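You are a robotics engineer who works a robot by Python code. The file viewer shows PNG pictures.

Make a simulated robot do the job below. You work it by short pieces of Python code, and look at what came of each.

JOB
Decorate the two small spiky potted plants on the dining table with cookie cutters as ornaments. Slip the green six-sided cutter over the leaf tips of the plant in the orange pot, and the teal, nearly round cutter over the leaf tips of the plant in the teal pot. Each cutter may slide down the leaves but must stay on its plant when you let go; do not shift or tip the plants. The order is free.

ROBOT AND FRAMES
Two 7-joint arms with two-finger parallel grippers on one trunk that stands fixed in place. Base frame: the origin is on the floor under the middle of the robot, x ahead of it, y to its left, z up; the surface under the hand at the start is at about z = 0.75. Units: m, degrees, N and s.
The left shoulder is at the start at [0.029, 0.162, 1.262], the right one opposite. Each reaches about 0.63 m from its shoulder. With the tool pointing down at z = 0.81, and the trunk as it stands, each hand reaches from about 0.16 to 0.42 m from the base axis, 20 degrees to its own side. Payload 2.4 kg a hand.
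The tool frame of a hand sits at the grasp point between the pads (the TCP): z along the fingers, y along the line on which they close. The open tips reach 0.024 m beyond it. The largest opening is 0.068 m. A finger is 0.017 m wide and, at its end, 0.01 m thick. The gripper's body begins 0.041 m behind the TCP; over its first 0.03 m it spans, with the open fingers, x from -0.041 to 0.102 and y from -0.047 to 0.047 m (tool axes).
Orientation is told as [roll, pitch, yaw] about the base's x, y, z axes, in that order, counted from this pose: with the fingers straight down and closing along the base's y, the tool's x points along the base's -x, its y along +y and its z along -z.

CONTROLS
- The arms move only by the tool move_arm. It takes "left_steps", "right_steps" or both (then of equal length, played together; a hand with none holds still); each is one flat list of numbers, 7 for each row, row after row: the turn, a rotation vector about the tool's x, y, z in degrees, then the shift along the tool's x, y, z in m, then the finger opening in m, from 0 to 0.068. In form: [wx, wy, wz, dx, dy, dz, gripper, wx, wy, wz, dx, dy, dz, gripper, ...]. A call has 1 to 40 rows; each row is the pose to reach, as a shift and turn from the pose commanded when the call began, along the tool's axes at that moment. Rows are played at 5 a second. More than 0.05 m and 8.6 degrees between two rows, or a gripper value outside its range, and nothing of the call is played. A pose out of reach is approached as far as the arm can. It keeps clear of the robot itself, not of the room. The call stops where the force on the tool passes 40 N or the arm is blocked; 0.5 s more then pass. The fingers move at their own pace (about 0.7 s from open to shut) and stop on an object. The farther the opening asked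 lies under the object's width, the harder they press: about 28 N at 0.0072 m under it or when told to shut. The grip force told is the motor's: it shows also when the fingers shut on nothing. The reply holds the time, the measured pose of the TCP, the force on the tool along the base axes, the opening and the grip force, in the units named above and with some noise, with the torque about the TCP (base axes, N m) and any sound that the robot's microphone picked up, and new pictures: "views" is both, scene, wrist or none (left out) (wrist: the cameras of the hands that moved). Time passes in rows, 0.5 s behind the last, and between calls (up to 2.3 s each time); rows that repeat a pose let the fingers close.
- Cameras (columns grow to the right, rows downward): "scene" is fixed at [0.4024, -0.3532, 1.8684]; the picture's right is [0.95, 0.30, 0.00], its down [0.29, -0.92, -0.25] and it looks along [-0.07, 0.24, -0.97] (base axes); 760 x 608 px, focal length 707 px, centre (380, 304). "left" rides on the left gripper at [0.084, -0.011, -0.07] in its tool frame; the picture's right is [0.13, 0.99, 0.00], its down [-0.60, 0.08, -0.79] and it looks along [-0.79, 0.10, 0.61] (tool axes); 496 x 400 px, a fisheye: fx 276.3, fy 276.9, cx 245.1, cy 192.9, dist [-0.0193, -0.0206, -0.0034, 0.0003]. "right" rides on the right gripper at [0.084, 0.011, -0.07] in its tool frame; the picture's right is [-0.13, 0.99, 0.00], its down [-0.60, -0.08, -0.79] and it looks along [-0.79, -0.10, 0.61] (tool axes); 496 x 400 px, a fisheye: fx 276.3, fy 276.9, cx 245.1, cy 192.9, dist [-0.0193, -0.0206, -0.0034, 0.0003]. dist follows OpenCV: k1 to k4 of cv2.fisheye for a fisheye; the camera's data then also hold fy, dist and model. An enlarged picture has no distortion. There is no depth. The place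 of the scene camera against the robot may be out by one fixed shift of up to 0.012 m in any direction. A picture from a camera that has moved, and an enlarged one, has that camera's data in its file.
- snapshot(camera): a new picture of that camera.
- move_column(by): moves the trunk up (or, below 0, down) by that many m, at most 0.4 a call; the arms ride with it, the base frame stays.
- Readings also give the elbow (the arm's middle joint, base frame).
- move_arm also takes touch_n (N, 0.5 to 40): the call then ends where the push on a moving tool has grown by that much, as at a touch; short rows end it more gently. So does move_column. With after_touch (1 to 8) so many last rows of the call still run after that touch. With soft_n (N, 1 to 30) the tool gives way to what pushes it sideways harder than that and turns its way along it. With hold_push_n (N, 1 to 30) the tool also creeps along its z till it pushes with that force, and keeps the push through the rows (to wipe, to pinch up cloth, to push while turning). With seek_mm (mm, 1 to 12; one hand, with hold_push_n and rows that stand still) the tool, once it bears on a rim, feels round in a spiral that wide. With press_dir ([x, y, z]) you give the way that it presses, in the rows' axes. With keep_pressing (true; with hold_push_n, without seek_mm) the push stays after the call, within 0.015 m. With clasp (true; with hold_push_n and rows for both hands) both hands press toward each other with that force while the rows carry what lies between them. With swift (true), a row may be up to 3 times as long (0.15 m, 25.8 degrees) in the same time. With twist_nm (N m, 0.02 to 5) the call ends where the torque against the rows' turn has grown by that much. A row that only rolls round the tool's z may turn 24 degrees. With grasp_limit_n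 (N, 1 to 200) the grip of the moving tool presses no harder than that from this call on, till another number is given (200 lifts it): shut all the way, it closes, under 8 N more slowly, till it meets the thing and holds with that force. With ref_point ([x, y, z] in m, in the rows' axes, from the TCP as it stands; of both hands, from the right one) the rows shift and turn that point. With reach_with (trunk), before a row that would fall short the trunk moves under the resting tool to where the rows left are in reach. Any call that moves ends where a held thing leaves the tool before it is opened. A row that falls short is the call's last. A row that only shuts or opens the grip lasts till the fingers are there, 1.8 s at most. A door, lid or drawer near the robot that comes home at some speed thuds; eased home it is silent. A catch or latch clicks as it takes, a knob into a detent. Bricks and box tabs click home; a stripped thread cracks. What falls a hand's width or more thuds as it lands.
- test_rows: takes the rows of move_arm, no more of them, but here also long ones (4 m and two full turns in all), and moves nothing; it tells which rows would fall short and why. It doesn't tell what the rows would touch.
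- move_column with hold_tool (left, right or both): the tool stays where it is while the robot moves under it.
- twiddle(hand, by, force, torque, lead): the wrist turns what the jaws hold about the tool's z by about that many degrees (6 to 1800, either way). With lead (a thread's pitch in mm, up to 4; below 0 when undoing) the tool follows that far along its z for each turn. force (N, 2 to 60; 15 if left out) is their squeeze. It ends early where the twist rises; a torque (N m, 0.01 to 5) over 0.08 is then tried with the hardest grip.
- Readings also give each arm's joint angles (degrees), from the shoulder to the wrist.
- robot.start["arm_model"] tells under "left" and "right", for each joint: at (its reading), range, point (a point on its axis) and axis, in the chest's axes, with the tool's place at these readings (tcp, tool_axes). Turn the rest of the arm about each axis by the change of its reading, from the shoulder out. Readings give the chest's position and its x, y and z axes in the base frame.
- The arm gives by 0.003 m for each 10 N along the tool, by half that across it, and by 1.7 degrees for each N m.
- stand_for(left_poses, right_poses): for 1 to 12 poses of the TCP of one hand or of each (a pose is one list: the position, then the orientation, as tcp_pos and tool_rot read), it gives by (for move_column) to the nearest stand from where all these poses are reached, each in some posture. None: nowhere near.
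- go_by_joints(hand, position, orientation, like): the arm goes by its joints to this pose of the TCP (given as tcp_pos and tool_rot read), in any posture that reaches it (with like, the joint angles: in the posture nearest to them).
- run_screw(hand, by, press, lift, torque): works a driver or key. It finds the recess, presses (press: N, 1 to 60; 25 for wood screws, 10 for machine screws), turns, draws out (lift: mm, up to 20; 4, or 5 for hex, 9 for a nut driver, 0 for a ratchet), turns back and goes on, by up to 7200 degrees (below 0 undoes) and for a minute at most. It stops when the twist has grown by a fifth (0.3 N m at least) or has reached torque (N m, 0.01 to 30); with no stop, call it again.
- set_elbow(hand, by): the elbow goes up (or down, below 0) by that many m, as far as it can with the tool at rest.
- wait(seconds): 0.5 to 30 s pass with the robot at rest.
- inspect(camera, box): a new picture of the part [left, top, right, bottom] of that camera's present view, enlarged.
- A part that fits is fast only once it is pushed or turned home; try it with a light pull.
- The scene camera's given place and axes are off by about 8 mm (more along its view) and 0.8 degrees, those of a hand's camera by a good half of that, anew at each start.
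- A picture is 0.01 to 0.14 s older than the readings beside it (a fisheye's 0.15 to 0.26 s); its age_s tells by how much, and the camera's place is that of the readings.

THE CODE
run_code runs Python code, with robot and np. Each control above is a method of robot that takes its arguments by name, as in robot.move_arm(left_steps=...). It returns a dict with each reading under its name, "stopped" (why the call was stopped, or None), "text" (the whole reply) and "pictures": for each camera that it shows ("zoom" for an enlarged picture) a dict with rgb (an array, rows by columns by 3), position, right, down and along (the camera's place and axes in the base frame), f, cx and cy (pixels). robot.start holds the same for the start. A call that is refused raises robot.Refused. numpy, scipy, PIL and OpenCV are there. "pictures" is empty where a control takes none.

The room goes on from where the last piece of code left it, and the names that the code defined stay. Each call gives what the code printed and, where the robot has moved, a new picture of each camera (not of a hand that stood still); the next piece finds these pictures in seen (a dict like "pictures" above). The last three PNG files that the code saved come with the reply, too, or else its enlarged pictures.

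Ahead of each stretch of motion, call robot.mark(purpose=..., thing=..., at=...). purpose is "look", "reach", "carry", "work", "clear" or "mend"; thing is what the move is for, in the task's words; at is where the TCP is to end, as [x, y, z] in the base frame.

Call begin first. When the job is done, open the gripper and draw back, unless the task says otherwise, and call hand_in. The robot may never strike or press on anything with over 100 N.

Request:
begin()

```text
The code runs in /workdir/runs/start0.
time: 0.0
left_tcp_pos: [0.4299, 0.0701, 1.3104]
left_tool_rot: [0.1, -0.1, 0.2]
left_force: [0.1, 0.0, 0.7]
left_ft_torque: [-0.03, 0.0, 0.0]
left_gripper_width: 0.068
left_gripper_force: 0.1
left_joint angles: [120.5, 3.2, -88.8, 30.5, 102.8, -115.3, 30.6]
left_elbow: [0.2393, 0.1505, 1.3759]
right_tcp_pos: [0.3276, -0.301, 1.2016]
right_tool_rot: [0.0, 0.1, 0.1]
right_force: [0.0, -0.2, -0.4]
right_ft_torque: [0.04, 0.03, -0.01]
right_gripper_width: 0.0682
right_gripper_force: 0.1
right_joint angles: [92.4, 68.9, -64.5, 98.6, 94.0, -115.3, 30.5]
right_elbow: [0.1366, -0.3768, 1.2747]
trunk travel left (down, up): [-0.475, 0.374]
chest position: [0.0157, -0.0023, 1.2634]
chest axes: [[0.9991, 0.0005, -0.0413], [-0.0004, 1.0, 0.0018], [0.0413, -0.0018, 0.9991]]
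at 0 s; pictures: scene, right, left
```

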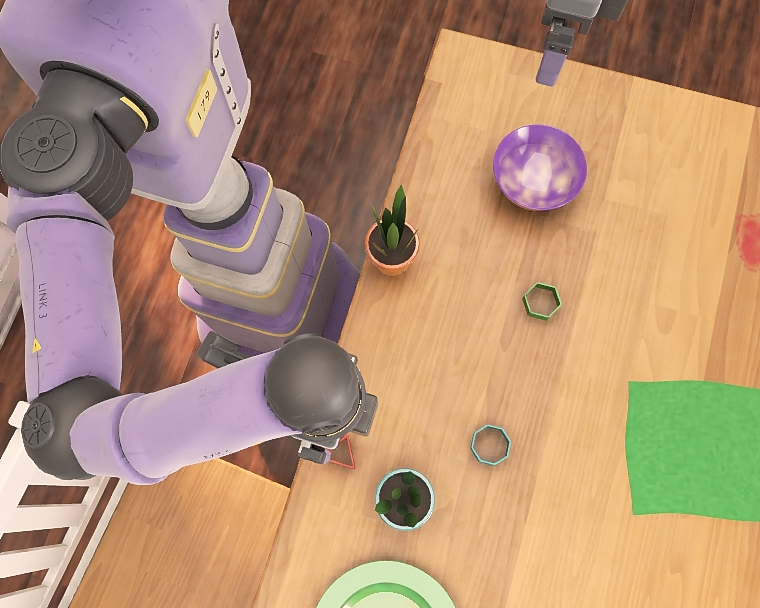

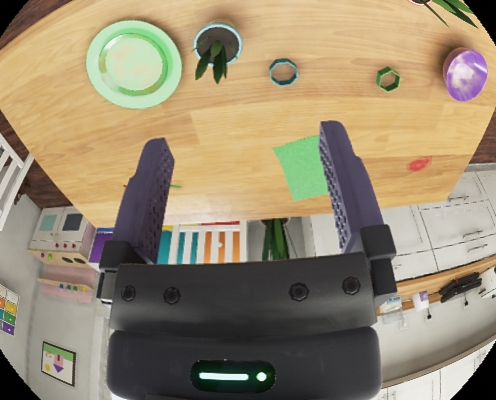

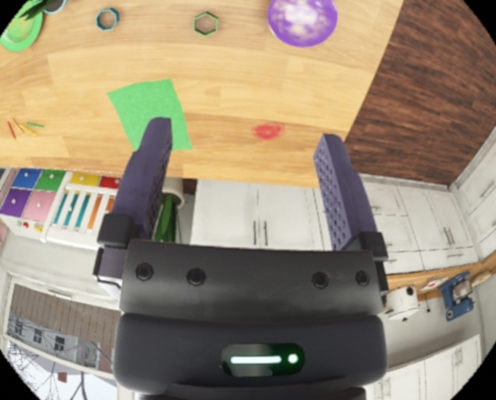

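```python
import numpy as np, cv2
from PIL import Image
print(robot.start.keys())
for k,v in robot.start['pictures'].items():
    print(k,{a:b for a,b in v.items() if a!='rgb'})
print(robot.start['arm_model'])
Z={}
for n,b in dict(po=[345,175,445,285],hex=[510,270,575,335],pt=[360,455,450,545]).items():
    r=robot.inspect(camera='scene',box=b); Z[n]=r['pictures']['zoom']
    print({a:b for a,b in Z[n].items() if a!='rgb'}, Z[n]['rgb'].shape)
```

```text
dict_keys(['stopped', 'text', 'time', 'left_tcp_pos', 'left_tool_rot', 'left_force', 'left_ft_torque', 'left_gripper_width', 'left_gripper_force', 'left_joint angles', 'left_elbow', 'right_tcp_pos', 'right_tool_rot', 'right_force', 'right_ft_torque', 'right_gripper_width', 'right_gripper_force', 'right_joint angles', 'right_elbow', 'trunk travel left (down, up)', 'chest position', 'chest axes', 'pictures', 'arm_model'])
scene {'position': array([ 0.4024, -0.3532,  1.8684]), 'right': array([0.9544, 0.2984, 0.    ]), 'down': array([ 0.289 , -0.9243, -0.2493]), 'along': array([-0.0744,  0.2379, -0.9684]), 'f': 707.4, 'cx': 380.0, 'cy': 304.0, 'age_s': 0.048}
right {'position': array([ 0.244 , -0.2905,  1.2733]), 'right': array([ 0.127 ,  0.9919, -0.001 ]), 'down': array([ 0.6043, -0.0766,  0.7931]), 'along': array([ 0.7866, -0.1014, -0.6091]), 'f': 276.3, 'cx': 245.1, 'cy': 192.9, 'fy': 276.9, 'dist': array([-0.0193, -0.0206, -0.0034,  0.0003]), 'model': 'fisheye', 'age_s': 0.165}
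left {'position': array([0.3451, 0.057 , 1.3795]), 'right': array([-0.13  ,  0.9915,  0.0014]), 'down': array([0.6028, 0.0779, 0.7941]), 'along': array([ 0.7872,  0.1041, -0.6079]), 'f': 276.3, 'cx': 245.1, 'cy': 192.9, 'fy': 276.9, 'dist': array([-0.0193, -0.0206, -0.0034,  0.0003]), 'model': 'fisheye', 'age_s': 0.238}
{'left': {'at': [120.46, 3.15, -88.84, 30.46, 102.85, -115.3, 30.63], 'range': [[-66.0, 170.0], [-23.0, 147.0], [-147.0, 147.0], [2.0, 144.0], [-164.0, 164.0], [-115.0, 115.0], [-172.0, 172.0]], 'point': [[0.014, 0.1034, 0.0], [0.014, 0.1645, -0.0001], [0.0756, 0.1685, 0.0365], [0.2202, 0.1517, 0.1232], [0.2844, 0.1426, 0.1616], [0.3983, 0.0739, 0.2313], [0.4008, 0.0738, 0.1763]], 'axis': [[-0.0001, -1.0, 0.0018], [-0.5111, 0.0016, 0.8595], [-0.8582, -0.0559, -0.5102], [0.5119, -0.0218, -0.8588], [-0.7584, 0.4579, -0.4638], [-0.5071, -0.8616, -0.0214], [-0.0459, 0.0022, 0.9989]], 'slides': [False, False, False, False, False, False, False], 'tcp': [0.4059, 0.0735, 0.0654], 'tool_axes': [[-0.9989, -0.0023, -0.0459], [-0.0022, 1.0, -0.0023], [0.0459, -0.0022, -0.9989]]}, 'right': {'at': [92.36, 68.89, -64.53, 98.6, 93.96, -115.29, 30.51], 'range': [[-66.0, 170.0], [-23.0, 147.0], [-147.0, 147.0], [2.0, 144.0], [-164.0, 164.0], [-115.0, 115.0], [-172.0, 172.0]], 'point': [[0.0139, -0.0988, 0.0004], [0.0139, -0.16, 0.0005], [0.0398, -0.2269, 0.0018], [0.1215, -0.3746, 0.0171], [0.1876, -0.3648, 0.0519], [0.3015, -0.2955, 0.1209], [0.304, -0.2958, 0.0659]], 'axis': [[-0.0001, -1.0, 0.0018], [0.0459, -0.0018, -0.9989], [0.3597, -0.9329, 0.0182], [-0.4422, -0.1532, 0.8837], [0.7586, 0.4618, 0.4597], [0.508, -0.861, 0.0267], [0.045, -0.0045, -0.999]], 'slides': [False, False, False, False, False, False, False], 'tcp': [0.309, -0.2962, -0.045], 'tool_axes': [[-0.999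, -0.0012, -0.0449], [-0.001, 1.0, -0.0045], [0.045, -0.0045, -0.999]]}}
{'position': array([ 0.4024, -0.3532,  1.8684]), 'right': array([0.9544, 0.2984, 0.    ]), 'down': array([ 0.289 , -0.9243, -0.2493]), 'along': array([-0.0744,  0.2379, -0.9684]), 'f': 3910.0, 'cx': 297.1, 'cy': 713.0, 'age_s': 0.048} (608, 760, 3)
{'position': array([ 0.4024, -0.3532,  1.8684]), 'right': array([0.9544, 0.2984, 0.    ]), 'down': array([ 0.289 , -0.9243, -0.2493]), 'along': array([-0.0744,  0.2379, -0.9684]), 'f': 6616.8, 'cx': -1140.0, 'cy': 318.0, 'age_s': 0.048} (608, 760, 3)
{'position': array([ 0.4024, -0.3532,  1.8684]), 'right': array([0.9544, 0.2984, 0.    ]), 'down': array([ 0.289 , -0.9243, -0.2493]), 'along': array([-0.0744,  0.2379, -0.9684]), 'f': 4778.8, 'cx': 211.1, 'cy': -1020.1, 'age_s': 0.048} (608, 760, 3)
at 0 s; pictures: 002_zoom.png, 003_zoom.png, 004_zoom.png
```

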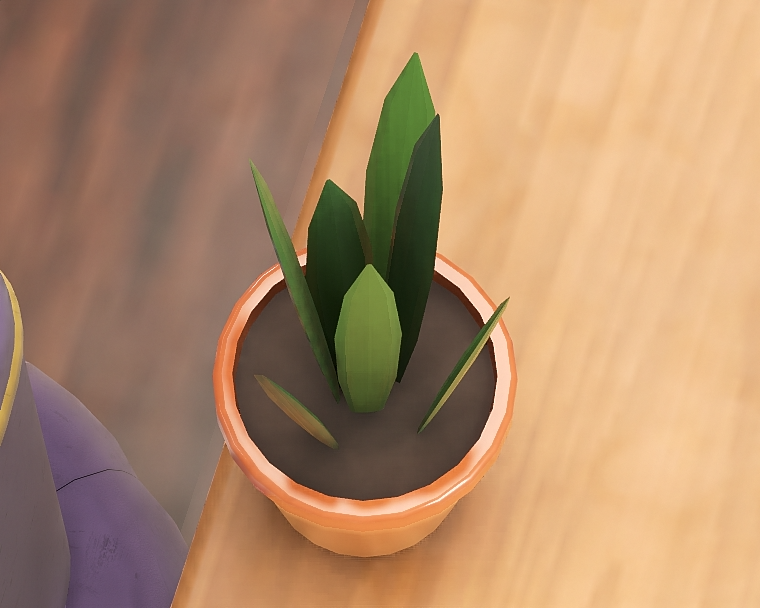

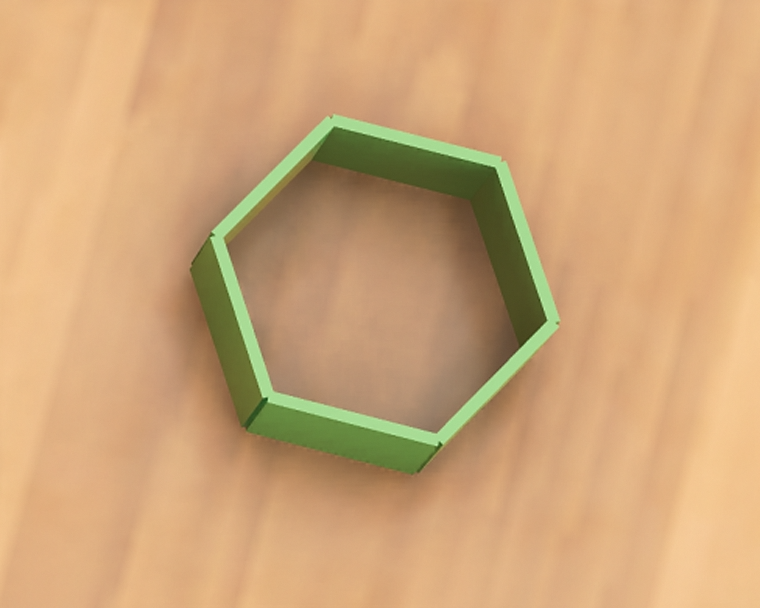

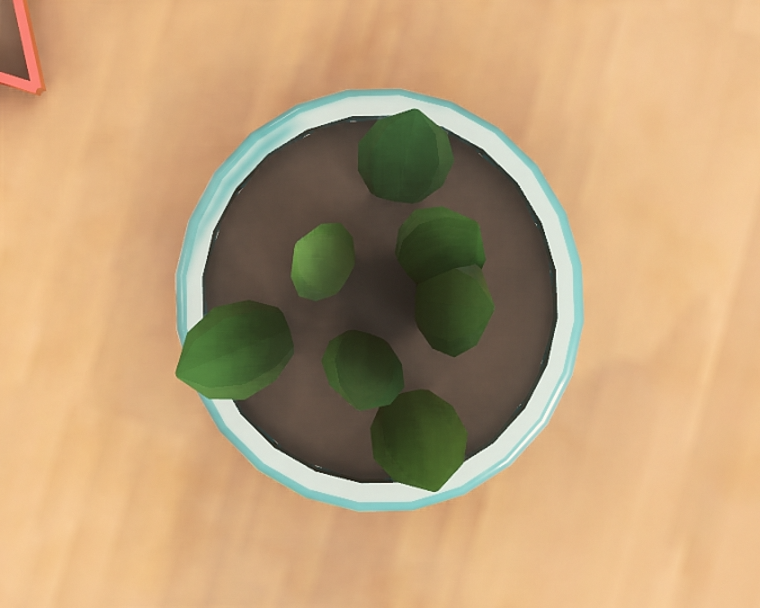

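```python
for n,c,b in [('oct','scene',[458,412,523,477]),('pt_r','right',[180,10,260,90]),('po_r','right',[400,0,490,50])]:
    r=robot.inspect(camera=c,box=b); Z[n]=r['pictures']['zoom']
    print({a:b for a,b in Z[n].items() if a!='rgb'}, Z[n]['rgb'].shape)
```

```text
{'position': array([ 0.4024, -0.3532,  1.8684]), 'right': array([0.9544, 0.2984, 0.    ]), 'down': array([ 0.289 , -0.9243, -0.2493]), 'along': array([-0.0744,  0.2379, -0.9684]), 'f': 6616.8, 'cx': -653.6, 'cy': -1010.2, 'age_s': 0.048} (608, 760, 3)
{'position': array([ 0.244 , -0.2905,  1.2733]), 'right': array([ 0.127 ,  0.9919, -0.001 ]), 'down': array([ 0.6043, -0.0766,  0.7931]), 'along': array([ 0.7866, -0.1014, -0.6091]), 'f': 1175.1, 'cx': 380.1, 'cy': 955.7, 'age_s': 0.165} (496, 496, 3)
{'position': array([ 0.244 , -0.2905,  1.2733]), 'right': array([ 0.127 ,  0.9919, -0.001 ]), 'down': array([ 0.6043, -0.0766,  0.7931]), 'along': array([ 0.7866, -0.1014, -0.6091]), 'f': 335.6, 'cx': -224.0, 'cy': 719.5, 'age_s': 0.165} (496, 496, 3)
at 0 s; pictures: 005_zoom.png, 006_zoom.png, 007_zoom.png
```

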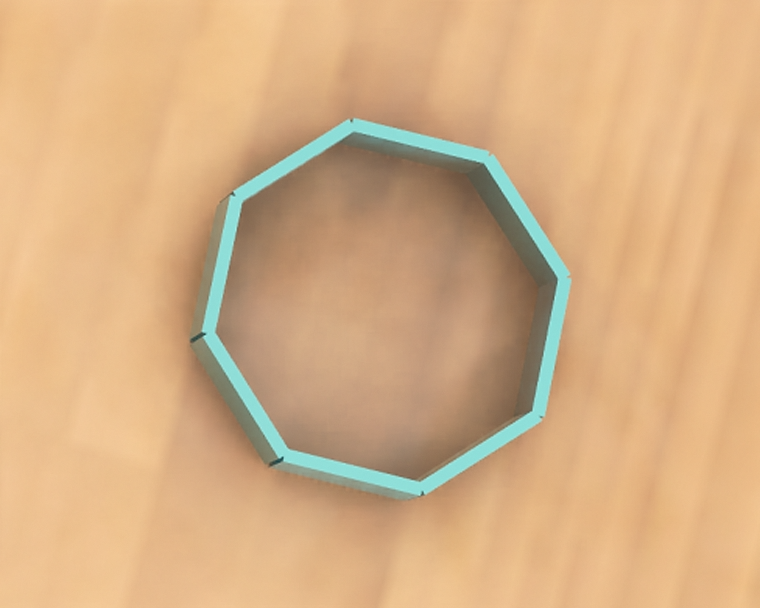

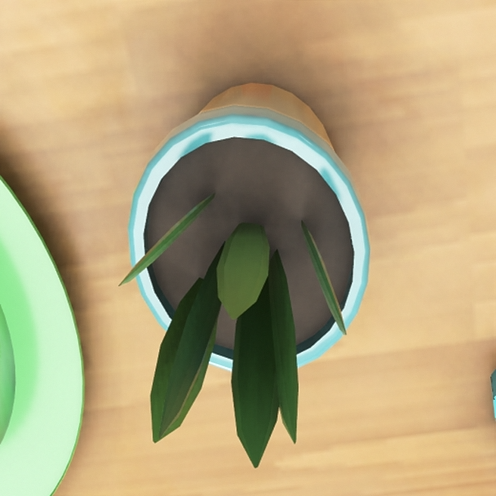

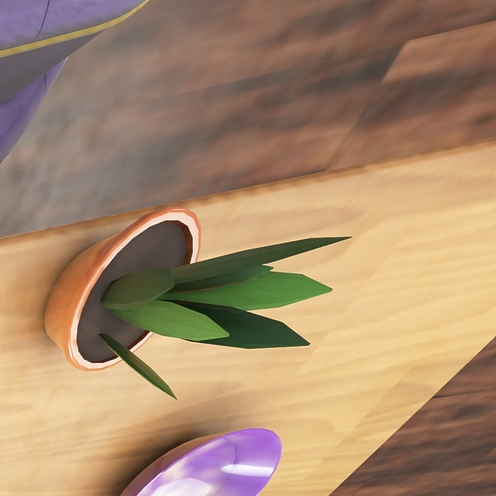

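```python
for n,c,b in [('po_l','left',[180,0,260,30]),('pt_l','left',[10,0,80,45]),('hex_l','left',[185,5,227,45])]:
    r=robot.inspect(camera=c,box=b); Z[n]=r['pictures']['zoom']
    print({a:b for a,b in Z[n].items() if a!='rgb'}, Z[n]['rgb'].shape)
def ray(c,u,v):
    if c.get('model')=='fisheye':
        K=np.array([[c['f'],0,c['cx']],[0,c['fy'],c['cy']],[0,0,1]])
        x,y=cv2.fisheye.undistortPoints(np.array([[[u,v]]],float),K,np.array(c['dist']))[0,0]
    else:
        x,y=(u-c['cx'])/c['f'],(v-c['cy'])/c['f']
    d=np.array(c['right'])*x+np.array(c['down'])*y+np.array(c['along'])
    return np.array(c['position']),d/np.linalg.norm(d)
def onz(c,u,v,z):
    o,d=ray(c,u,v); return o+d*(z-o[2])/d[2]
def tri(*obs):
    A=np.zeros((3,3));b=np.zeros(3);R=[ray(*o) for o in obs]
    for o,d in R:
        M=np.eye(3)-np.outer(d,d);A+=M;b+=M@o
    p=np.linalg.solve(A,b)
    return p,[round(float(np.linalg.norm(np.cross(p-o,d))),4) for o,d in R]
def proj(c,p):
    q=np.array(p)-c['position'];x,y,z=q@c['right'],q@c['down'],q@c['along']
    if c.get('model')=='fisheye':
        r=np.hypot(x,y);th=np.arctan2(r,z);k=c['dist'];td=th*(1+k[0]*th**2+k[1]*th**4+k[2]*th**6+k[3]*th**8)
        return np.array([c['cx']+c['f']*td*x/r,c['cy']+c['fy']*td*y/r])
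    return np.array([c['cx']+c['f']*x/z,c['cy']+c['f']*y/z])
np.set_printoptions(precision=4,suppress=True,linewidth=150)
```

```text
{'position': array([0.3451, 0.057 , 1.3795]), 'right': array([-0.13  ,  0.9915,  0.0014]), 'down': array([0.6028, 0.0779, 0.7941]), 'along': array([ 0.7872,  0.1041, -0.6079]), 'f': 1362.4, 'cx': 405.5, 'cy': 1308.2, 'age_s': 0.238} (496, 496, 3)
{'position': array([0.3451, 0.057 , 1.3795]), 'right': array([-0.13  ,  0.9915,  0.0014]), 'down': array([0.6028, 0.0779, 0.7941]), 'along': array([ 0.7872,  0.1041, -0.6079]), 'f': 347.0, 'cx': 743.9, 'cy': 743.9, 'age_s': 0.238} (496, 496, 3)
{'position': array([0.3451, 0.057 , 1.3795]), 'right': array([-0.13  ,  0.9915,  0.0014]), 'down': array([0.6028, 0.0779, 0.7941]), 'along': array([ 0.7872,  0.1041, -0.6079]), 'f': 1850.3, 'cx': 565.2, 'cy': 1580.7, 'age_s': 0.238} (496, 496, 3)
at 0 s; pictures: 008_zoom.png, 009_zoom.png, 010_zoom.png
```

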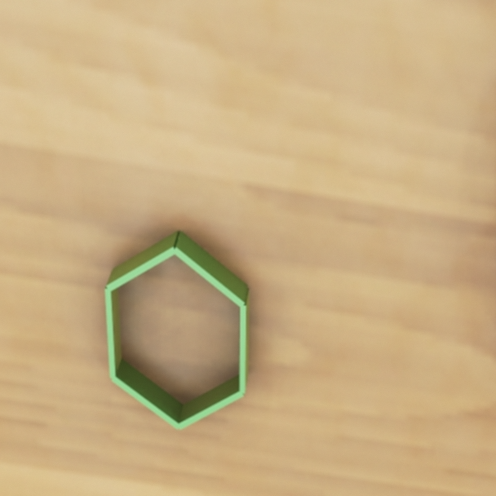

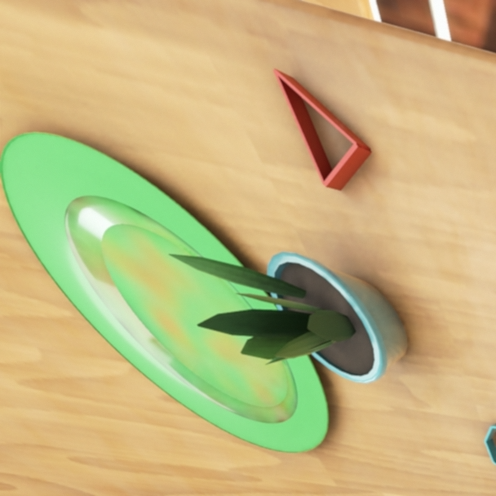

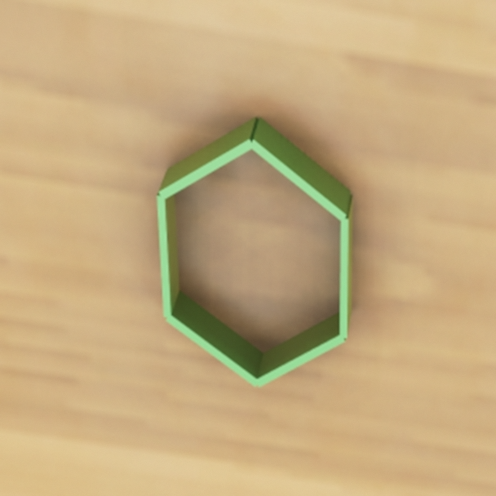

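```python
for n,c,b in [('oct_r','right',[262,50,306,94]),('hex_r','right',[368,59,408,99]),('oct_l','left',[88,0,128,40])]:
    r=robot.inspect(camera=c,box=b); Z[n]=r['pictures']['zoom']
    print({a:b for a,b in Z[n].items() if a!='rgb'}, Z[n]['rgb'].shape)
```

```text
{'position': array([ 0.244 , -0.2905,  1.2733]), 'right': array([ 0.127 ,  0.9919, -0.001 ]), 'down': array([ 0.6043, -0.0766,  0.7931]), 'along': array([ 0.7866, -0.1014, -0.6091]), 'f': 1850.3, 'cx': -42.6, 'cy': 1135.2, 'age_s': 0.165} (496, 496, 3)
{'position': array([ 0.244 , -0.2905,  1.2733]), 'right': array([ 0.127 ,  0.9919, -0.001 ]), 'down': array([ 0.6043, -0.0766,  0.7931]), 'along': array([ 0.7866, -0.1014, -0.6091]), 'f': 1850.3, 'cx': -922.3, 'cy': 1180.7, 'age_s': 0.165} (496, 496, 3)
{'position': array([0.3451, 0.057 , 1.3795]), 'right': array([-0.13  ,  0.9915,  0.0014]), 'down': array([0.6028, 0.0779, 0.7941]), 'along': array([ 0.7872,  0.1041, -0.6079]), 'f': 1362.4, 'cx': 1181.0, 'cy': 1418.7, 'age_s': 0.238} (496, 496, 3)
at 0 s; pictures: 011_zoom.png, 012_zoom.png, 013_zoom.png
```

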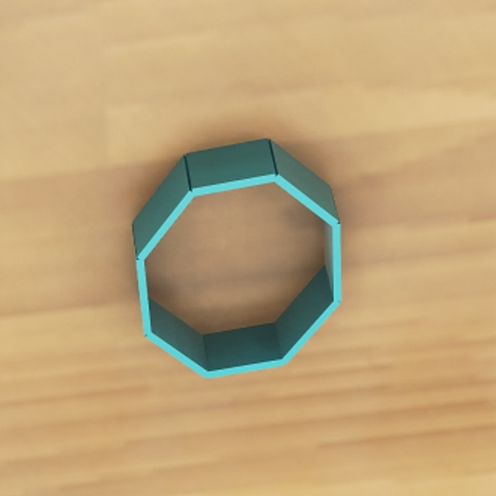

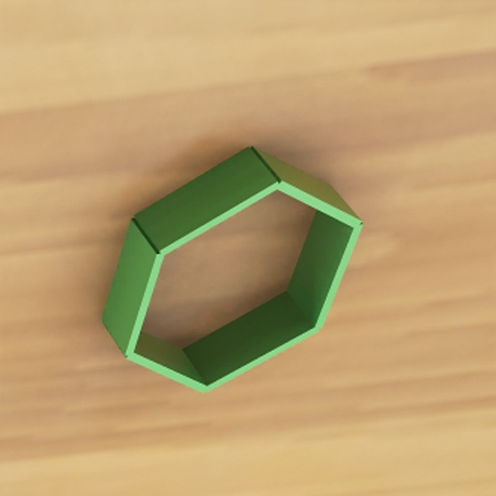

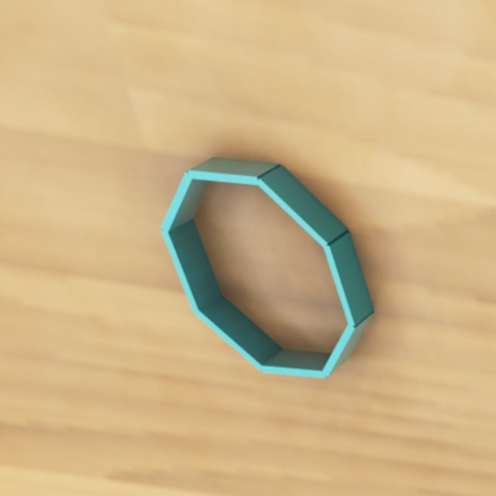

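```python
hs=[(332,116),(503,160),(559,323),(441,444),(266,399),(212,235)]
hl=[(252,140),(349,217),(346,340),(257,387),(165,319),(158,194)]
hr=[(280,182),(362,223),(318,329),(206,392),(127,356),(159,253)]
for nm,c,P in [('s',Z['hex'],hs),('l',Z['hex_l'],hl),('r',Z['hex_r'],hr)]:
    Q=np.array([onz(c,*p,0.775) for p in P]);print(nm,Q.mean(0));print(Q[:,:2].T, np.linalg.norm(Q-Q.mean(0),axis=1), np.degrees(np.arctan2(*(Q-Q.mean(0))[:,[1,0]].T)))
print(tri((Z['hex'],*np.mean(hs,0)),(Z['hex_l'],*np.mean(hl,0)),(Z['hex_r'],*np.mean(hr,0))))
print(tri((Z['hex_l'],*np.mean(hl,0)),(Z['hex_r'],*np.mean(hr,0))))
os_=[(352,119),(490,152),(571,277),(543,418),(423,495),(282,459),(204,335),(232,193)]
or_=[(190,190),(276,174),(340,223),(340,303),(286,363),(207,377),(145,336),(138,259)]
ol=[(187,172),(260,177),(328,245),(356,326),(327,377),(262,371),(196,309),(163,231)]
for nm,c,P in [('s',Z['oct'],os_),('l',Z['oct_l'],ol),('r',Z['oct_r'],or_)]:
    Q=np.array([onz(c,*p,0.775) for p in P]);print(nm,Q.mean(0));print(Q[:,:2].T, np.linalg.norm(Q-Q.mean(0),axis=1), np.degrees(np.arctan2(*(Q-Q.mean(0))[:,[1,0]].T)))
print(tri((Z['oct'],*np.mean(os_,0)),(Z['oct_l'],*np.mean(ol,0)),(Z['oct_r'],*np.mean(or_,0))))
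print(tri((Z['oct_l'],*np.mean(ol,0)),(Z['oct_r'],*np.mean(or_,0))))
print('teal pot', tri((Z['pt'],379,300),(Z['pt_r'],249,243),(Z['pt_l'],327,317)))
print('orange pot', tri((Z['po'],365,382),(Z['po_r'],133,287)))
for n,c,b in [('po_l','left',[100,0,260,60]),('po_r2','right',[405,0,485,35])]:
    r=robot.inspect(camera=c,box=b); Z[n]=r['pictures']['zoom']
    print({a:b for a,b in Z[n].items() if a!='rgb'}, Z[n]['rgb'].shape)
```

```text
s [ 0.5652 -0.0002  0.775 ]
[[ 0.5493  0.5793  0.5953  0.5812  0.5509  0.5349]
 [ 0.0252  0.0263  0.0011 -0.0256 -0.0268 -0.0015]] [0.0299 0.0301 0.0302 0.03   0.0302 0.0303] [ 121.9276   61.9942    2.4338  -57.6434 -118.1944 -177.532 ]
l [ 0.5421 -0.0036  0.775 ]
[[ 0.5126  0.5265  0.5563  0.5717  0.5577  0.528 ]
 [-0.0043  0.022   0.0222 -0.0031 -0.029  -0.0296]] [0.0295 0.03   0.0295 0.0296 0.0297 0.0296] [-178.6778  121.3762   61.3307    1.1127  -58.4497 -118.5181]
r [ 0.5337 -0.0094  0.775 ]
[[ 0.5047  0.5185  0.5474  0.5629  0.5489  0.5199]
 [-0.0099  0.0156  0.0156 -0.0086 -0.0343 -0.0349]] [0.029  0.0293 0.0285 0.0292 0.0291 0.029 ] [-179.1176  121.3607   61.2552    1.5515  -58.6111 -118.3551]
(array([0.5551, 0.0017, 0.7517]), [0.0142, 0.0098, 0.0083])
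(array([ 0.5422, -0.0038,  0.7643]), [0.0028, 0.0028])
s [ 0.5454 -0.2446  0.775 ]
[[ 0.5322  0.5551  0.5728  0.5742  0.5588  0.5356  0.5183  0.5166]
 [-0.2175 -0.2159 -0.2314 -0.2544 -0.2719 -0.2732 -0.2581 -0.2348]] [0.0303 0.0303 0.0304 0.0303 0.0304 0.0302 0.0302 0.0305] [ 116.0361   71.5194   25.9176  -18.7773  -63.9116 -108.9686 -153.6482  161.1625]
l [ 0.521  -0.2424  0.775 ]
[[ 0.4947  0.4928  0.5084  0.5307  0.5478  0.549   0.5329  0.5118]
 [-0.2556 -0.232  -0.216  -0.2142 -0.2298 -0.2526 -0.2685 -0.2704]] [0.0295 0.03   0.0293 0.0298 0.0296 0.0298 0.0287 0.0295] [-153.4339  159.8387  115.5101   71.0648   25.0829  -20.0955  -65.4863 -108.2359]
r [ 0.5131 -0.2469  0.775 ]
[[ 0.4866  0.4853  0.5005  0.5231  0.5392  0.5406  0.5259  0.5035]
 [-0.2598 -0.2372 -0.22   -0.2192 -0.2339 -0.2565 -0.2736 -0.2745]] [0.0295 0.0294 0.0296 0.0294 0.0291 0.0292 0.0297 0.0292] [-153.8819  160.8942  115.1135   70.0763   26.3434  -19.2641  -64.3956 -109.1548]
(array([ 0.5341, -0.2469,  0.7512]), [0.015, 0.01, 0.0082])
(array([ 0.5211, -0.2466,  0.7638]), [0.0025, 0.0025])
teal pot (array([ 0.4262, -0.3634,  0.8069]), [0.0163, 0.0082, 0.0101])
orange pot (array([0.2973, 0.0249, 0.7729]), [0.0115, 0.0115])
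{'position': array([0.3451, 0.057 , 1.3795]), 'right': array([-0.13  ,  0.9915,  0.0014]), 'down': array([0.6028, 0.0779, 0.7941]), 'along': array([ 0.7872,  0.1041, -0.6079]), 'f': 601.1, 'cx': 455.9, 'cy': 708.2, 'age_s': 0.238} (496, 496, 3)
{'position': array([ 0.244 , -0.2905,  1.2733]), 'right': array([ 0.127 ,  0.9919, -0.001 ]), 'down': array([ 0.6043, -0.0766,  0.7931]), 'along': array([ 0.7866, -0.1014, -0.6091]), 'f': 361.2, 'cx': -278.9, 'cy': 774.5, 'age_s': 0.165} (496, 496, 3)
at 0 s; pictures: 014_zoom.png, 015_zoom.png
```

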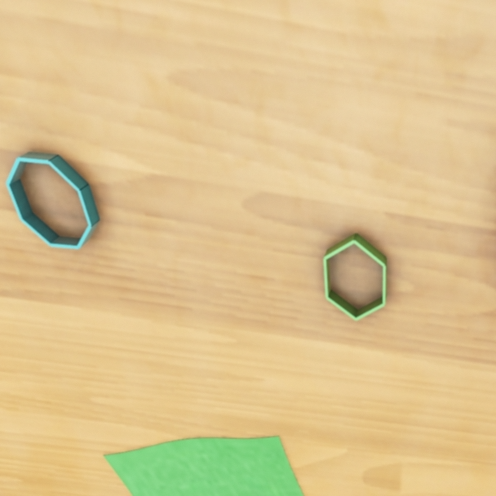

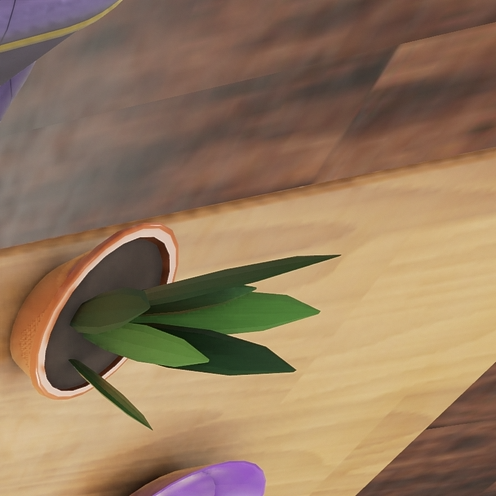

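```python
def sf(**k):
    try:
        r=robot.stand_for(**k); return r['text']
    except robot.Refused as e: return 'REF '+str(e)
for pit in [0,-10,-20,-30,-45]:
    print(pit,'hex L',sf(left_poses=[[0.54,-0.005,0.785,0,pit,0]]))
    print(pit,'hex R',sf(right_poses=[[0.54,-0.005,0.785,0,pit,0]]))
    print(pit,'oct R',sf(right_poses=[[0.52,-0.245,0.785,0,pit,0]]))
for n,c,b in [('pt_r2','right',[190,35,240,88]),('pt_l2','left',[18,0,62,22]),('po2','scene',[365,180,422,265])]:
    r=robot.inspect(camera=c,box=b); Z[n]=r['pictures']['zoom']
    print({a:b for a,b in Z[n].items() if a in('f','cx','cy')})
```

```text
0 hex L by: None
0 hex R by: None
0 oct R by: None
-10 hex L by: None
-10 hex R by: None
-10 oct R by: -0.4
-20 hex L by: -0.4
-20 hex R by: -0.4
-20 oct R by: -0.4
-30 hex L by: -0.4
-30 hex R by: -0.4
-30 oct R by: -0.4
-45 hex L by: -0.4
-45 hex R by: -0.4
-45 oct R by: -0.3
{'f': 1850.3, 'cx': 479.5, 'cy': 1228.5}
{'f': 408.5, 'cx': 875.9, 'cy': 875.9}
{'f': 5059.9, 'cx': 283.4, 'cy': 887.0}
at 0 s; pictures: scene, 031_zoom.png, 032_zoom.png, 033_zoom.png
```

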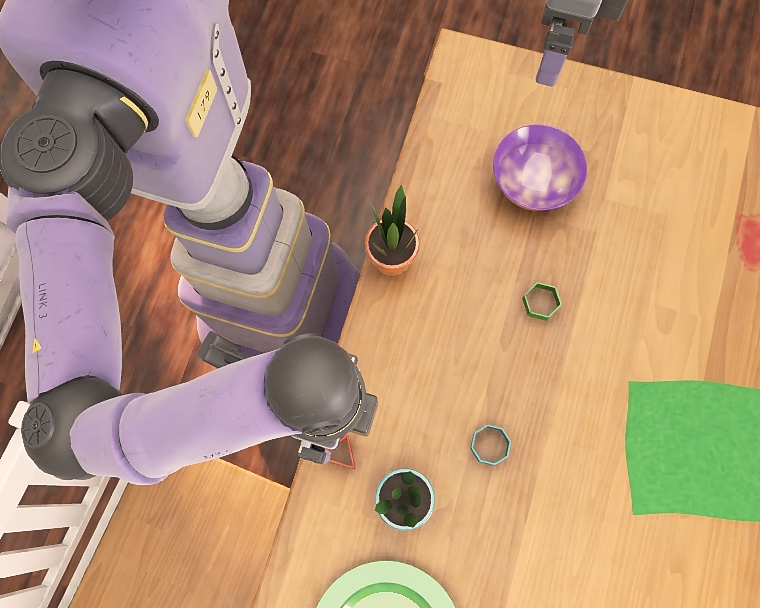

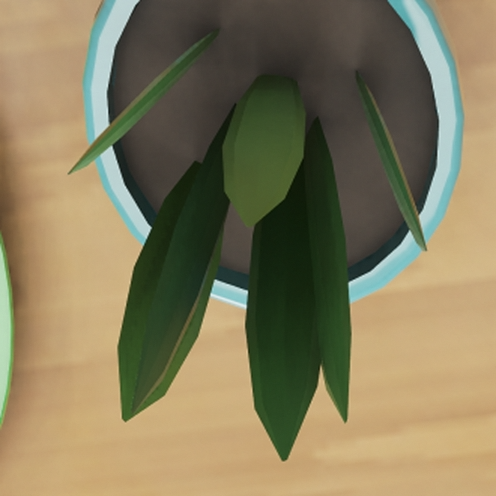

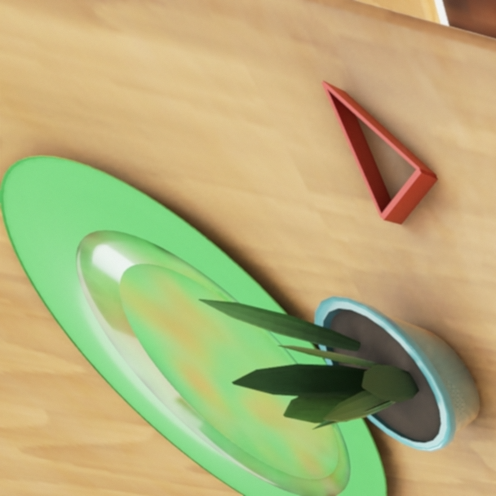

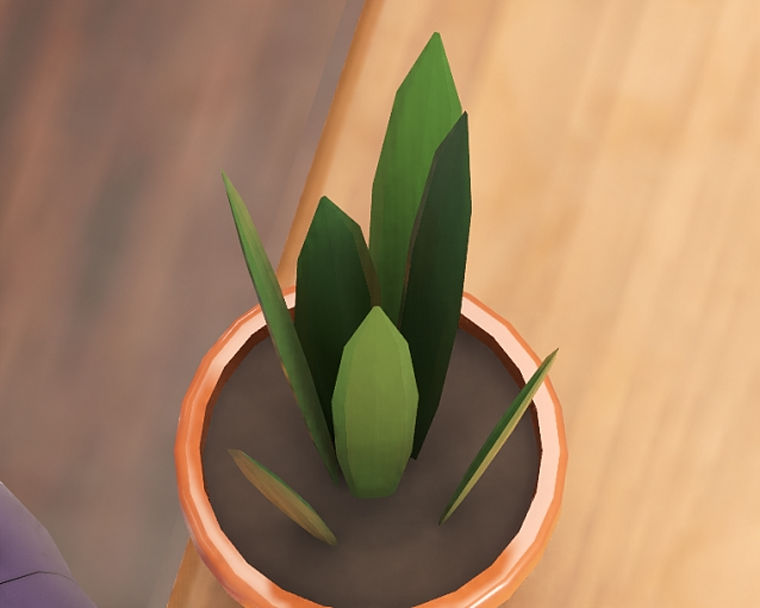

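```python
from scipy.spatial.transform import Rotation as Rot
from scipy.optimize import least_squares
for n in Z: Z[n]['cam']='right' if '_r' in n else 'left' if '_l' in n else 'scene'
S0={k:dict(v,cam=k) for k,v in robot.start['pictures'].items()}
CAL={k:np.zeros(6) for k in ['scene','left','right']}
def cc(c,cal=None):
    x=(cal or CAL)[c['cam']]
    R=np.array([c['right'],c['down'],c['along']]).T
    R2=R@Rot.from_rotvec(x[3:]).as_matrix()
    d=dict(c);d['position']=np.array(c['position'])+R@x[:3];d['right'],d['down'],d['along']=R2.T
    return d
OBS={}
hs_=[hs[5]]+hs[:5]
for i in range(6): OBS['h%d'%i]=[(Z['hex'],*hs_[i]),(Z['hex_l'],*hl[i]),(Z['hex_r'],*hr[i])]
os2=os_[6:]+os_[:6]
for i in range(8): OBS['o%d'%i]=[(Z['oct'],*os2[i]),(Z['oct_l'],*ol[i]),(Z['oct_r'],*or_[i])]
OBS['hb0']=[(Z['hex'],191,267),(Z['hex_l'],257,118),(Z['hex_r'],252,147)]
OBS['hb5']=[(Z['hex'],246,429),(Z['hex_r'],134,218)]
OBS['ob0']=[(Z['oct'],191,341),(Z['oct_l'],210,157),(Z['oct_r'],186,155)]
OBS['ob1']=[(Z['oct'],219,202),(Z['oct_l'],281,164),(Z['oct_r'],270,139)]
for n,a,b in [('O1',(222,171),(340,256)),('O3',(436,32),(320,312)),('O4',(466,111),(296,371)),('O5',(376,306),(209,360)),('O6',(558,348),(152,429)),('O2',(324,196),(256,288))]:
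    OBS[n]=[(Z['po2'],*a),(Z['po_r2'],*b)]
OBS['TA']=[(Z['pt'],415,109),(Z['pt_r2'],426,251)]
OBS['TE']=[(Z['pt'],177,373),(Z['pt_r2'],68,174),(Z['pt_l2'],200,300)]
PRI={'scene':np.r_[[0.009,0.009,0.012],[np.radians(.6)]*3],'left':np.r_[[0.003]*3,[np.radians(.35)]*3],'right':np.r_[[0.003]*3,[np.radians(.35)]*3]}
def bundle(verbose=True):
    names=list(OBS)
    P0=np.array([tri(*[(cc(c),u,v) for c,u,v in OBS[n]])[0] for n in names])
    ks=list(CAL)
    def f(x):
        cal={k:x[6*i:6*i+6] for i,k in enumerate(ks)};P=x[18:].reshape(-1,3);r=[cal[k]/PRI[k] for k in ks];ch={}
        for n,p in zip(names,P):
            for c,u,v in OBS[n]:
                if id(c) not in ch: ch[id(c)]=cc(c,cal)
                o,d=ray(ch[id(c)],u,v);r.append(np.cross(p-o,d)/0.0006)
        return np.concatenate(r)
    s=least_squares(f,np.r_[np.concatenate([CAL[k] for k in ks]),P0.ravel()],loss='soft_l1',f_scale=2,x_scale=0.003)
    for i,k in enumerate(ks): CAL[k]=s.x[6*i:6*i+6]; print(k,CAL[k][:3],np.degrees(CAL[k][3:]))
    out={}
    for n in names:
        p,e=tri(*[(cc(c),u,v) for c,u,v in OBS[n]]);out[n]=p
        if verbose: print(n,p,e)
    return out
PT=bundle()
```

```text
scene [-0.0003  0.0033  0.0106] [ 0.2736 -0.9586  0.5961]
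left [ 0.0004  0.0012 -0.0005] [ 0.0989  0.1312 -0.0618]
right [-0.0002 -0.0007  0.0002] [-0.5392 -0.0662 -0.072 ]
h0 [ 0.5155 -0.0046  0.7636] [0.0001, 0.0001, 0.0001]
h1 [0.53   0.0221 0.7626] [0.0001, 0.0003, 0.0002]
h2 [0.5601 0.0226 0.7626] [0.0003, 0.0001, 0.0003]
h3 [ 0.5755 -0.0031  0.7638] [0.0001, 0.0001, 0.0001]
h4 [ 0.5612 -0.0294  0.7638] [0.0001, 0.0001, 0.0002]
h5 [ 0.5311 -0.0303  0.764 ] [0.0001, 0.0001, 0.0]
o0 [ 0.4974 -0.2607  0.7639] [0.0001, 0.0002, 0.0002]
o1 [ 0.496  -0.2374  0.7631] [0.0001, 0.0001, 0.0002]
o2 [ 0.5113 -0.2201  0.7643] [0.0001, 0.0001, 0.0002]
o3 [ 0.5344 -0.2188  0.7637] [0.0002, 0.0002, 0.0004]
o4 [ 0.5517 -0.2343  0.7637] [0.0001, 0.0002, 0.0003]
o5 [ 0.5529 -0.2574  0.7641] [0.0001, 0.0001, 0.0002]
o6 [ 0.5376 -0.2747  0.763 ] [0.0001, 0.0007, 0.0005]
o7 [ 0.5147 -0.2758  0.7639] [0.0002, 0.0004, 0.0002]
hb0 [ 0.5153 -0.0051  0.7444] [0.0002, 0.0001, 0.0003]
hb5 [ 0.5315 -0.0303  0.7436] [0.0001, 0.0001]
ob0 [ 0.497  -0.2606  0.7452] [0.0003, 0.0002, 0.0003]
ob1 [ 0.4957 -0.2374  0.7445] [0.0001, 0.0001, 0.0002]
O1 [ 0.2687 -0.0123  0.9862] [0.0, 0.0]
O3 [0.2928 0.0472 0.9364] [0.0001, 0.0001]
O4 [0.3078 0.015  0.9789] [0.0001, 0.0001]
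O5 [ 0.3008 -0.0204  0.9614] [0.0001, 0.0001]
O6 [ 0.3344 -0.0105  0.9395] [0.0, 0.0]
O2 [0.2802 0.0124 0.925 ] [0.0, 0.0]
TA [ 0.4162 -0.3247  0.8992] [0.0002, 0.0002]
TE [ 0.3867 -0.3855  0.9154] [0.0002, 0.0005, 0.0003]
at 0 s; pictures: none, as the robot has not moved
```

```python
rt={'A':(426,251),'B':(346,422),'C':(284,461),'D':(249,229),'E':(68,174),'F':(126,421),'G':(164,395)}
lt={'a':(200,300),'b':(281,347),'c':(233,382),'d':(284,415),'e':(313,428),'f':(362,388)}
for k,v in rt.items():
    for j,w in lt.items():
        p,e=tri((cc(Z['pt_r2']),*v),(cc(Z['pt_l2']),*w))
        if e[0]<0.003: print(k,j,p,e,proj(cc(Z['pt']),p))
im=Z['pt']['rgb'].copy()
for k,v in rt.items():
    for z in np.arange(0.86,1.01,0.01):
        q=proj(cc(Z['pt']),onz(cc(Z['pt_r2']),*v,z)).astype(int)
        cv2.circle(im,tuple(int(a) for a in q),1,(255,255,0),-1)
        if round(z*100)%5==0: cv2.putText(im,k+'%d'%round(z*100),tuple(int(a) for a in q),0,0.35,(255,255,255))
Image.fromarray(im).save('a.png')
g=(255*(Z['pt']['rgb'][80:520,160:600]/255.)**0.55).astype(np.uint8)
Image.fromarray(g).resize((1100,1100),Image.LANCZOS).save('b.png')
g=(255*(Z['pt_l2']['rgb'][280:460,180:440]/255.)**0.55).astype(np.uint8)
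Image.fromarray(g).resize((1040,720),Image.LANCZOS).save('c.png')
print('teal pot', tri((cc(Z['pt']),379,300),(cc(Z['pt_r']),249,243),(cc(Z['pt_l']),327,317)))
print('orange pot', tri((cc(Z['po']),365,382),(cc(Z['po_r']),133,287)))
```

```text
A a [ 0.3788 -0.3175  0.9849] [0.002, 0.002] [236.3557  -6.1415]
A b [ 0.3955 -0.3208  0.9486] [0.002, 0.002] [320.1304  47.4732]
A f [ 0.4167 -0.3246  0.8986] [0.0001, 0.0001] [417.9364 108.738 ]
C c [ 0.4149 -0.3477  0.9706] [0.0007, 0.0007] [381.0824 222.0513]
C d [ 0.4309 -0.3532  0.9446] [0.0003, 0.0003] [453.4981 277.8535]
C e [ 0.4399 -0.3561  0.9266] [0.0008, 0.0008] [492.6684 306.8578]
D a [ 0.3833 -0.3481  0.9545] [0.0002, 0.0002] [213.9331 172.274 ]
D b [ 0.4022 -0.3559  0.9108] [0.0005, 0.0005] [300.4927 244.7569]
D f [ 0.4267 -0.3658  0.8494] [0.0029, 0.0029] [402.2737 329.1901]
E a [ 0.3869 -0.3859  0.9148] [0.0003, 0.0003] [177.5695 377.2797]
E b [ 0.4084 -0.4002  0.8604] [0.0006, 0.0006] [266.1924 473.7229]
F c [ 0.4214 -0.3819  0.9369] [0.0016, 0.0016] [359.1816 415.7799]
F d [ 0.4394 -0.3911  0.9052] [0.0006, 0.0006] [434.395  487.3004]
F e [ 0.4498 -0.3964  0.8832] [0.0019, 0.0019] [475.1544 525.4987]
G c [ 0.4177 -0.3736  0.9424] [0.0016, 0.0016] [353.2103 365.8359]
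G d [ 0.435  -0.3818  0.9119] [0.0029, 0.0029] [426.8839 432.718 ]
G e [ 0.445  -0.3866  0.8906] [0.0019, 0.0019] [466.956  468.9553]
teal pot (array([ 0.4189, -0.3621,  0.8165]), [0.0022, 0.0007, 0.0019])
orange pot (array([0.2906, 0.0028, 0.8116]), [0.003, 0.003])
at 0 s; pictures: a.png, b.png, c.png
```

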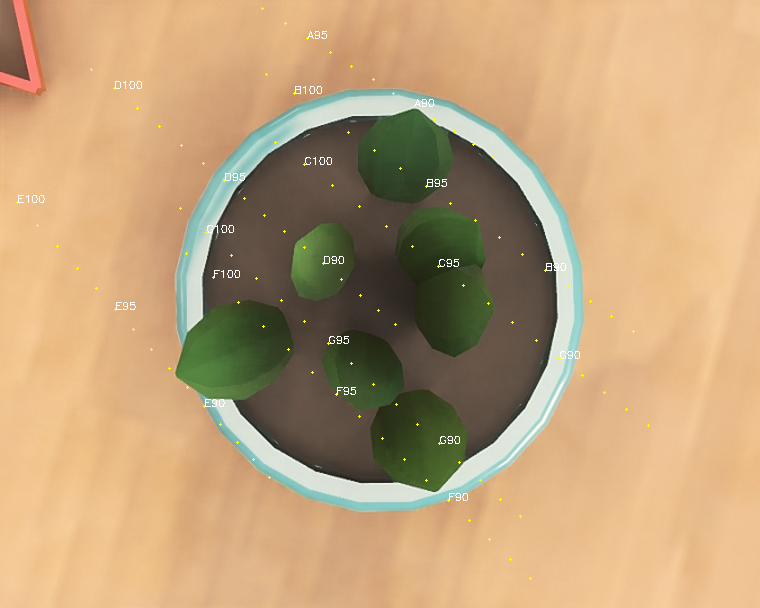

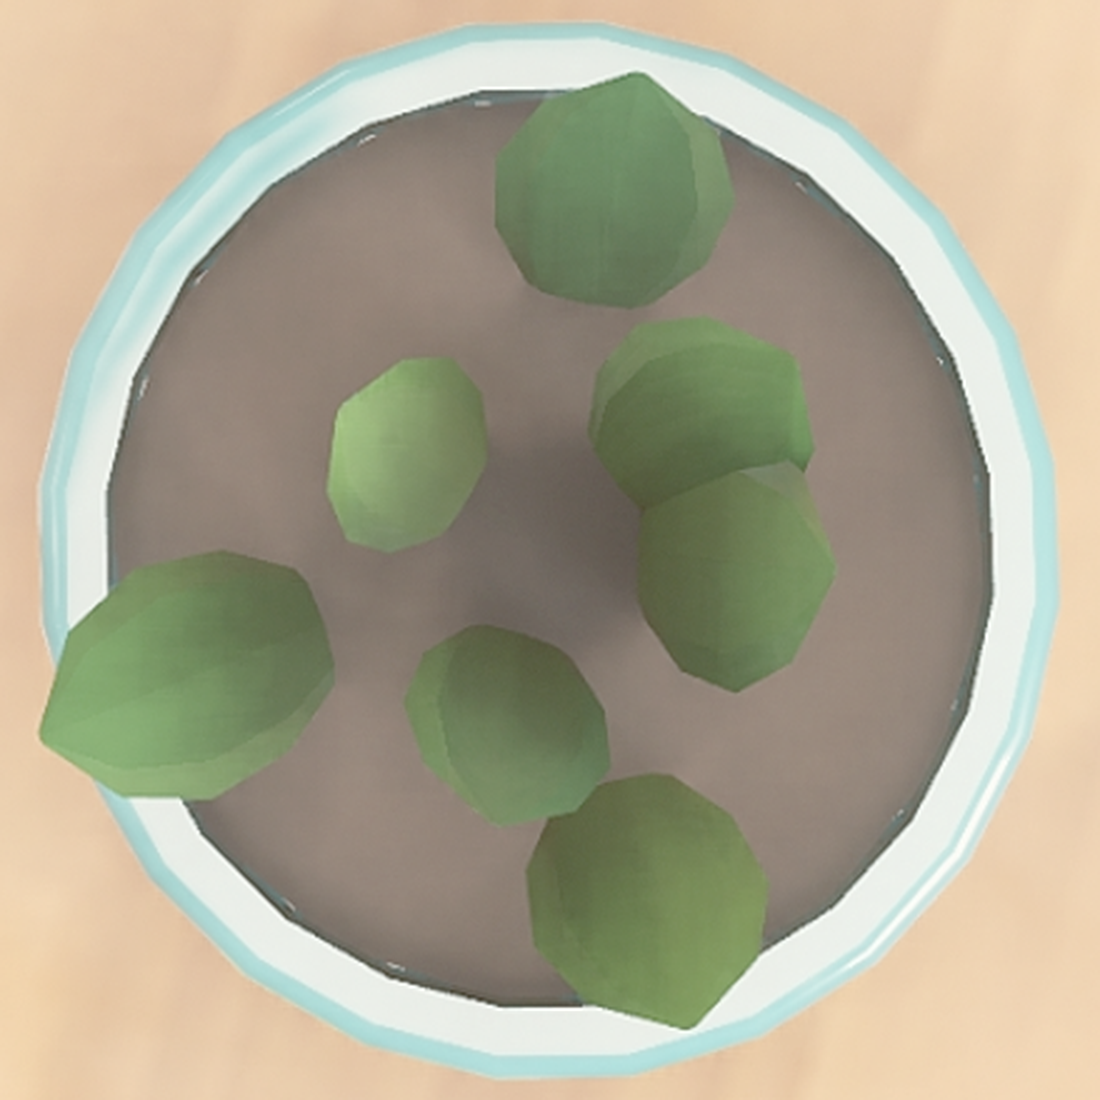

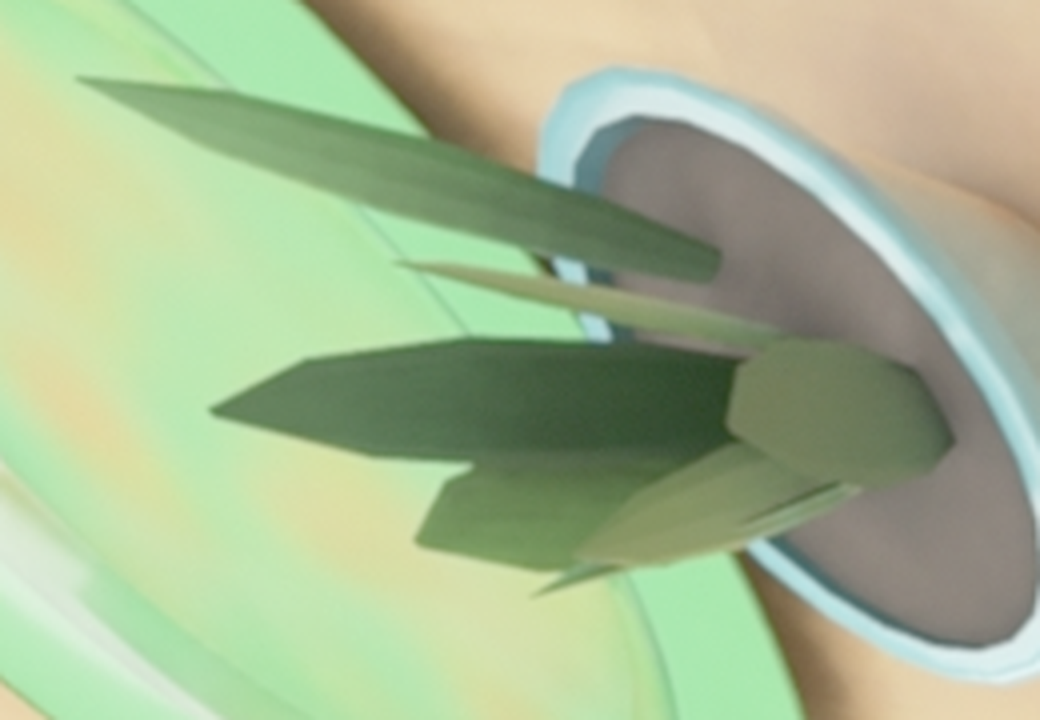

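```python
AM=robot.start['arm_model']
def fk(h,q):
    m=AM[h];R=np.eye(3);t=np.zeros(3);pts=[]
    for i in range(7):
        p=np.array(m['point'][i]);a=np.array(m['axis'][i]);a=a/np.linalg.norm(a)
        pts.append(R@p+t)
        Ri=Rot.from_rotvec(a*np.radians(q[i]-m['at'][i])).as_matrix()
        t=R@(p-Ri@p)+t;R=R@Ri
    return R@np.array(m['tcp'])+t,R@np.array(m['tool_axes']).T,np.array(pts)
for e in [2,10,20,30,60,90,144]:
    q=list(AM['left']['at']);q[3]=e;_,_,P=fk('left',q);print(e,np.linalg.norm(P[5]-P[1]))
for x in [0.36,0.40,0.42,0.44,0.46,0.48,0.5,0.52]:
    print(x,[sf(right_poses=[[x,-0.162,z,0,0,0]]) for z in (0.6,0.7,0.785,0.9,1.0)])
```

```text
2 0.46084575335814487
10 0.4628235935510163
20 0.46212986732262673
30 0.45792454063376287
60 0.4246932351301613
90 0.362584960533063
144 0.1928147203781072
0.36 ['by: -0.3', 'by: -0.2', 'by: -0.2', 'by: -0.1', 'by: 0.0']
0.4 ['by: -0.4', 'by: -0.3', 'by: -0.2', 'by: -0.1', 'by: -0.1']
0.42 ['by: -0.4', 'by: -0.3', 'by: -0.3', 'by: -0.2', 'by: -0.1']
0.44 ['by: -0.4', 'by: -0.4', 'by: -0.3', 'by: -0.2', 'by: -0.1']
0.46 ['by: -0.4', 'by: -0.4', 'by: -0.4', 'by: -0.3', 'by: -0.1']
0.48 ['by: -0.4', 'by: -0.4', 'by: -0.4', 'by: -0.3', 'by: None']
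0.5 ['by: -0.4', 'by: -0.4', 'by: -0.4', 'by: None', 'by: None']
0.52 ['by: -0.4', 'by: -0.4', 'by: -0.4', 'by: None', 'by: None']
at 0 s; pictures: scene
```

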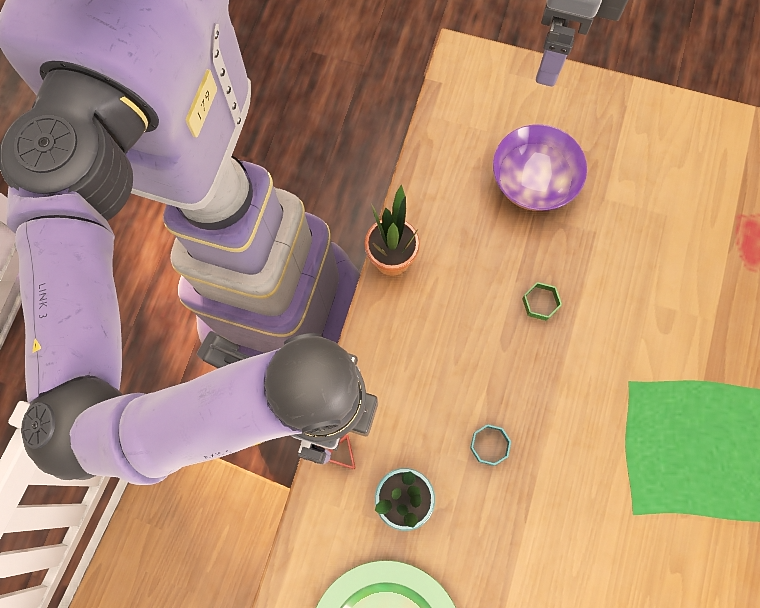

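```python
R0=np.diag([-1.,1,-1])
def Rrpy(r): return Rot.from_euler('xyz',r,degrees=True).as_matrix()@R0
def rpy(R): return Rot.from_matrix(R@R0.T).as_euler('xyz',degrees=True)
def row(p0,Ra,p,R,g): return list(np.degrees(Rot.from_matrix(Ra.T@R).as_rotvec()))+list(Ra.T@(np.array(p)-p0))+[g]
CMD={h:(np.array(robot.start[h+'_tcp_pos']),Rrpy(robot.start[h+'_tool_rot'])) for h in ('left','right')}
for h,p,r in [('right',[0.524,-0.247,0.775],[0,-20,3]),('right',[0.524,-0.247,0.775],[0,-30,3]),('left',[0.545,-0.004,0.775],[0,-25,1.5]),('right',[0.42,-0.36,0.93],[0,-20,-25]),('left',[0.29,0,0.98],[0,-25,-25])]:
    print(h,p,r,robot.test_rows(**{h+'_steps':[float(a) for a in row(*CMD[h],p,Rrpy(r),0.068)]})['text'])
for z in (0.5,0.6,0.7,0.75,0.8,0.85,0.9):
    lo,hi=0.44,0.8
    for i in range(6):
        m=(lo+hi)/2;t=sf(right_poses=[[m,-0.162,z,0,0,0]])
        if 'None' in t: hi=m
        else: lo=m;tt=t
    print(z,lo,tt)
```

```text
right [0.524, -0.247, 0.775] [0, -20, 3] right hand would fall short: row 1 (row 1: the arm is stretched; short by 0.126 m and 5.0 degrees; the last pose is in reach with the trunk moved by -0.25 m; with reach_with the robot looks for a place from which the rows are in reach)
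right [0.524, -0.247, 0.775] [0, -30, 3] right hand would fall short: row 1 (row 1: the arm is stretched; short by 0.105 m and 7.0 degrees; the last pose is in reach with the trunk moved by -0.2 m; with reach_with the robot looks for a place from which the rows are in reach)
left [0.545, -0.004, 0.775] [0, -25, 1.5] left hand would fall short: row 1 (row 1: the arm is stretched; short by 0.207 m and 9.0 degrees; the last pose is in reach with the trunk moved by -0.35 m; with reach_with the robot looks for a place from which the rows are in reach)
right [0.42, -0.36, 0.93] [0, -20, -25] every row is in reach
left [0.29, 0, 0.98] [0, -25, -25] every row is in reach
0.5 0.485 by: -0.4
0.6 0.51875 by: -0.4
0.7 0.53 by: -0.4
0.75 0.524375 by: -0.4
0.8 0.51875 by: -0.4
0.85 0.5018750000000001 by: -0.3
0.9 0.49625 by: -0.3
at 0 s; pictures: scene
```

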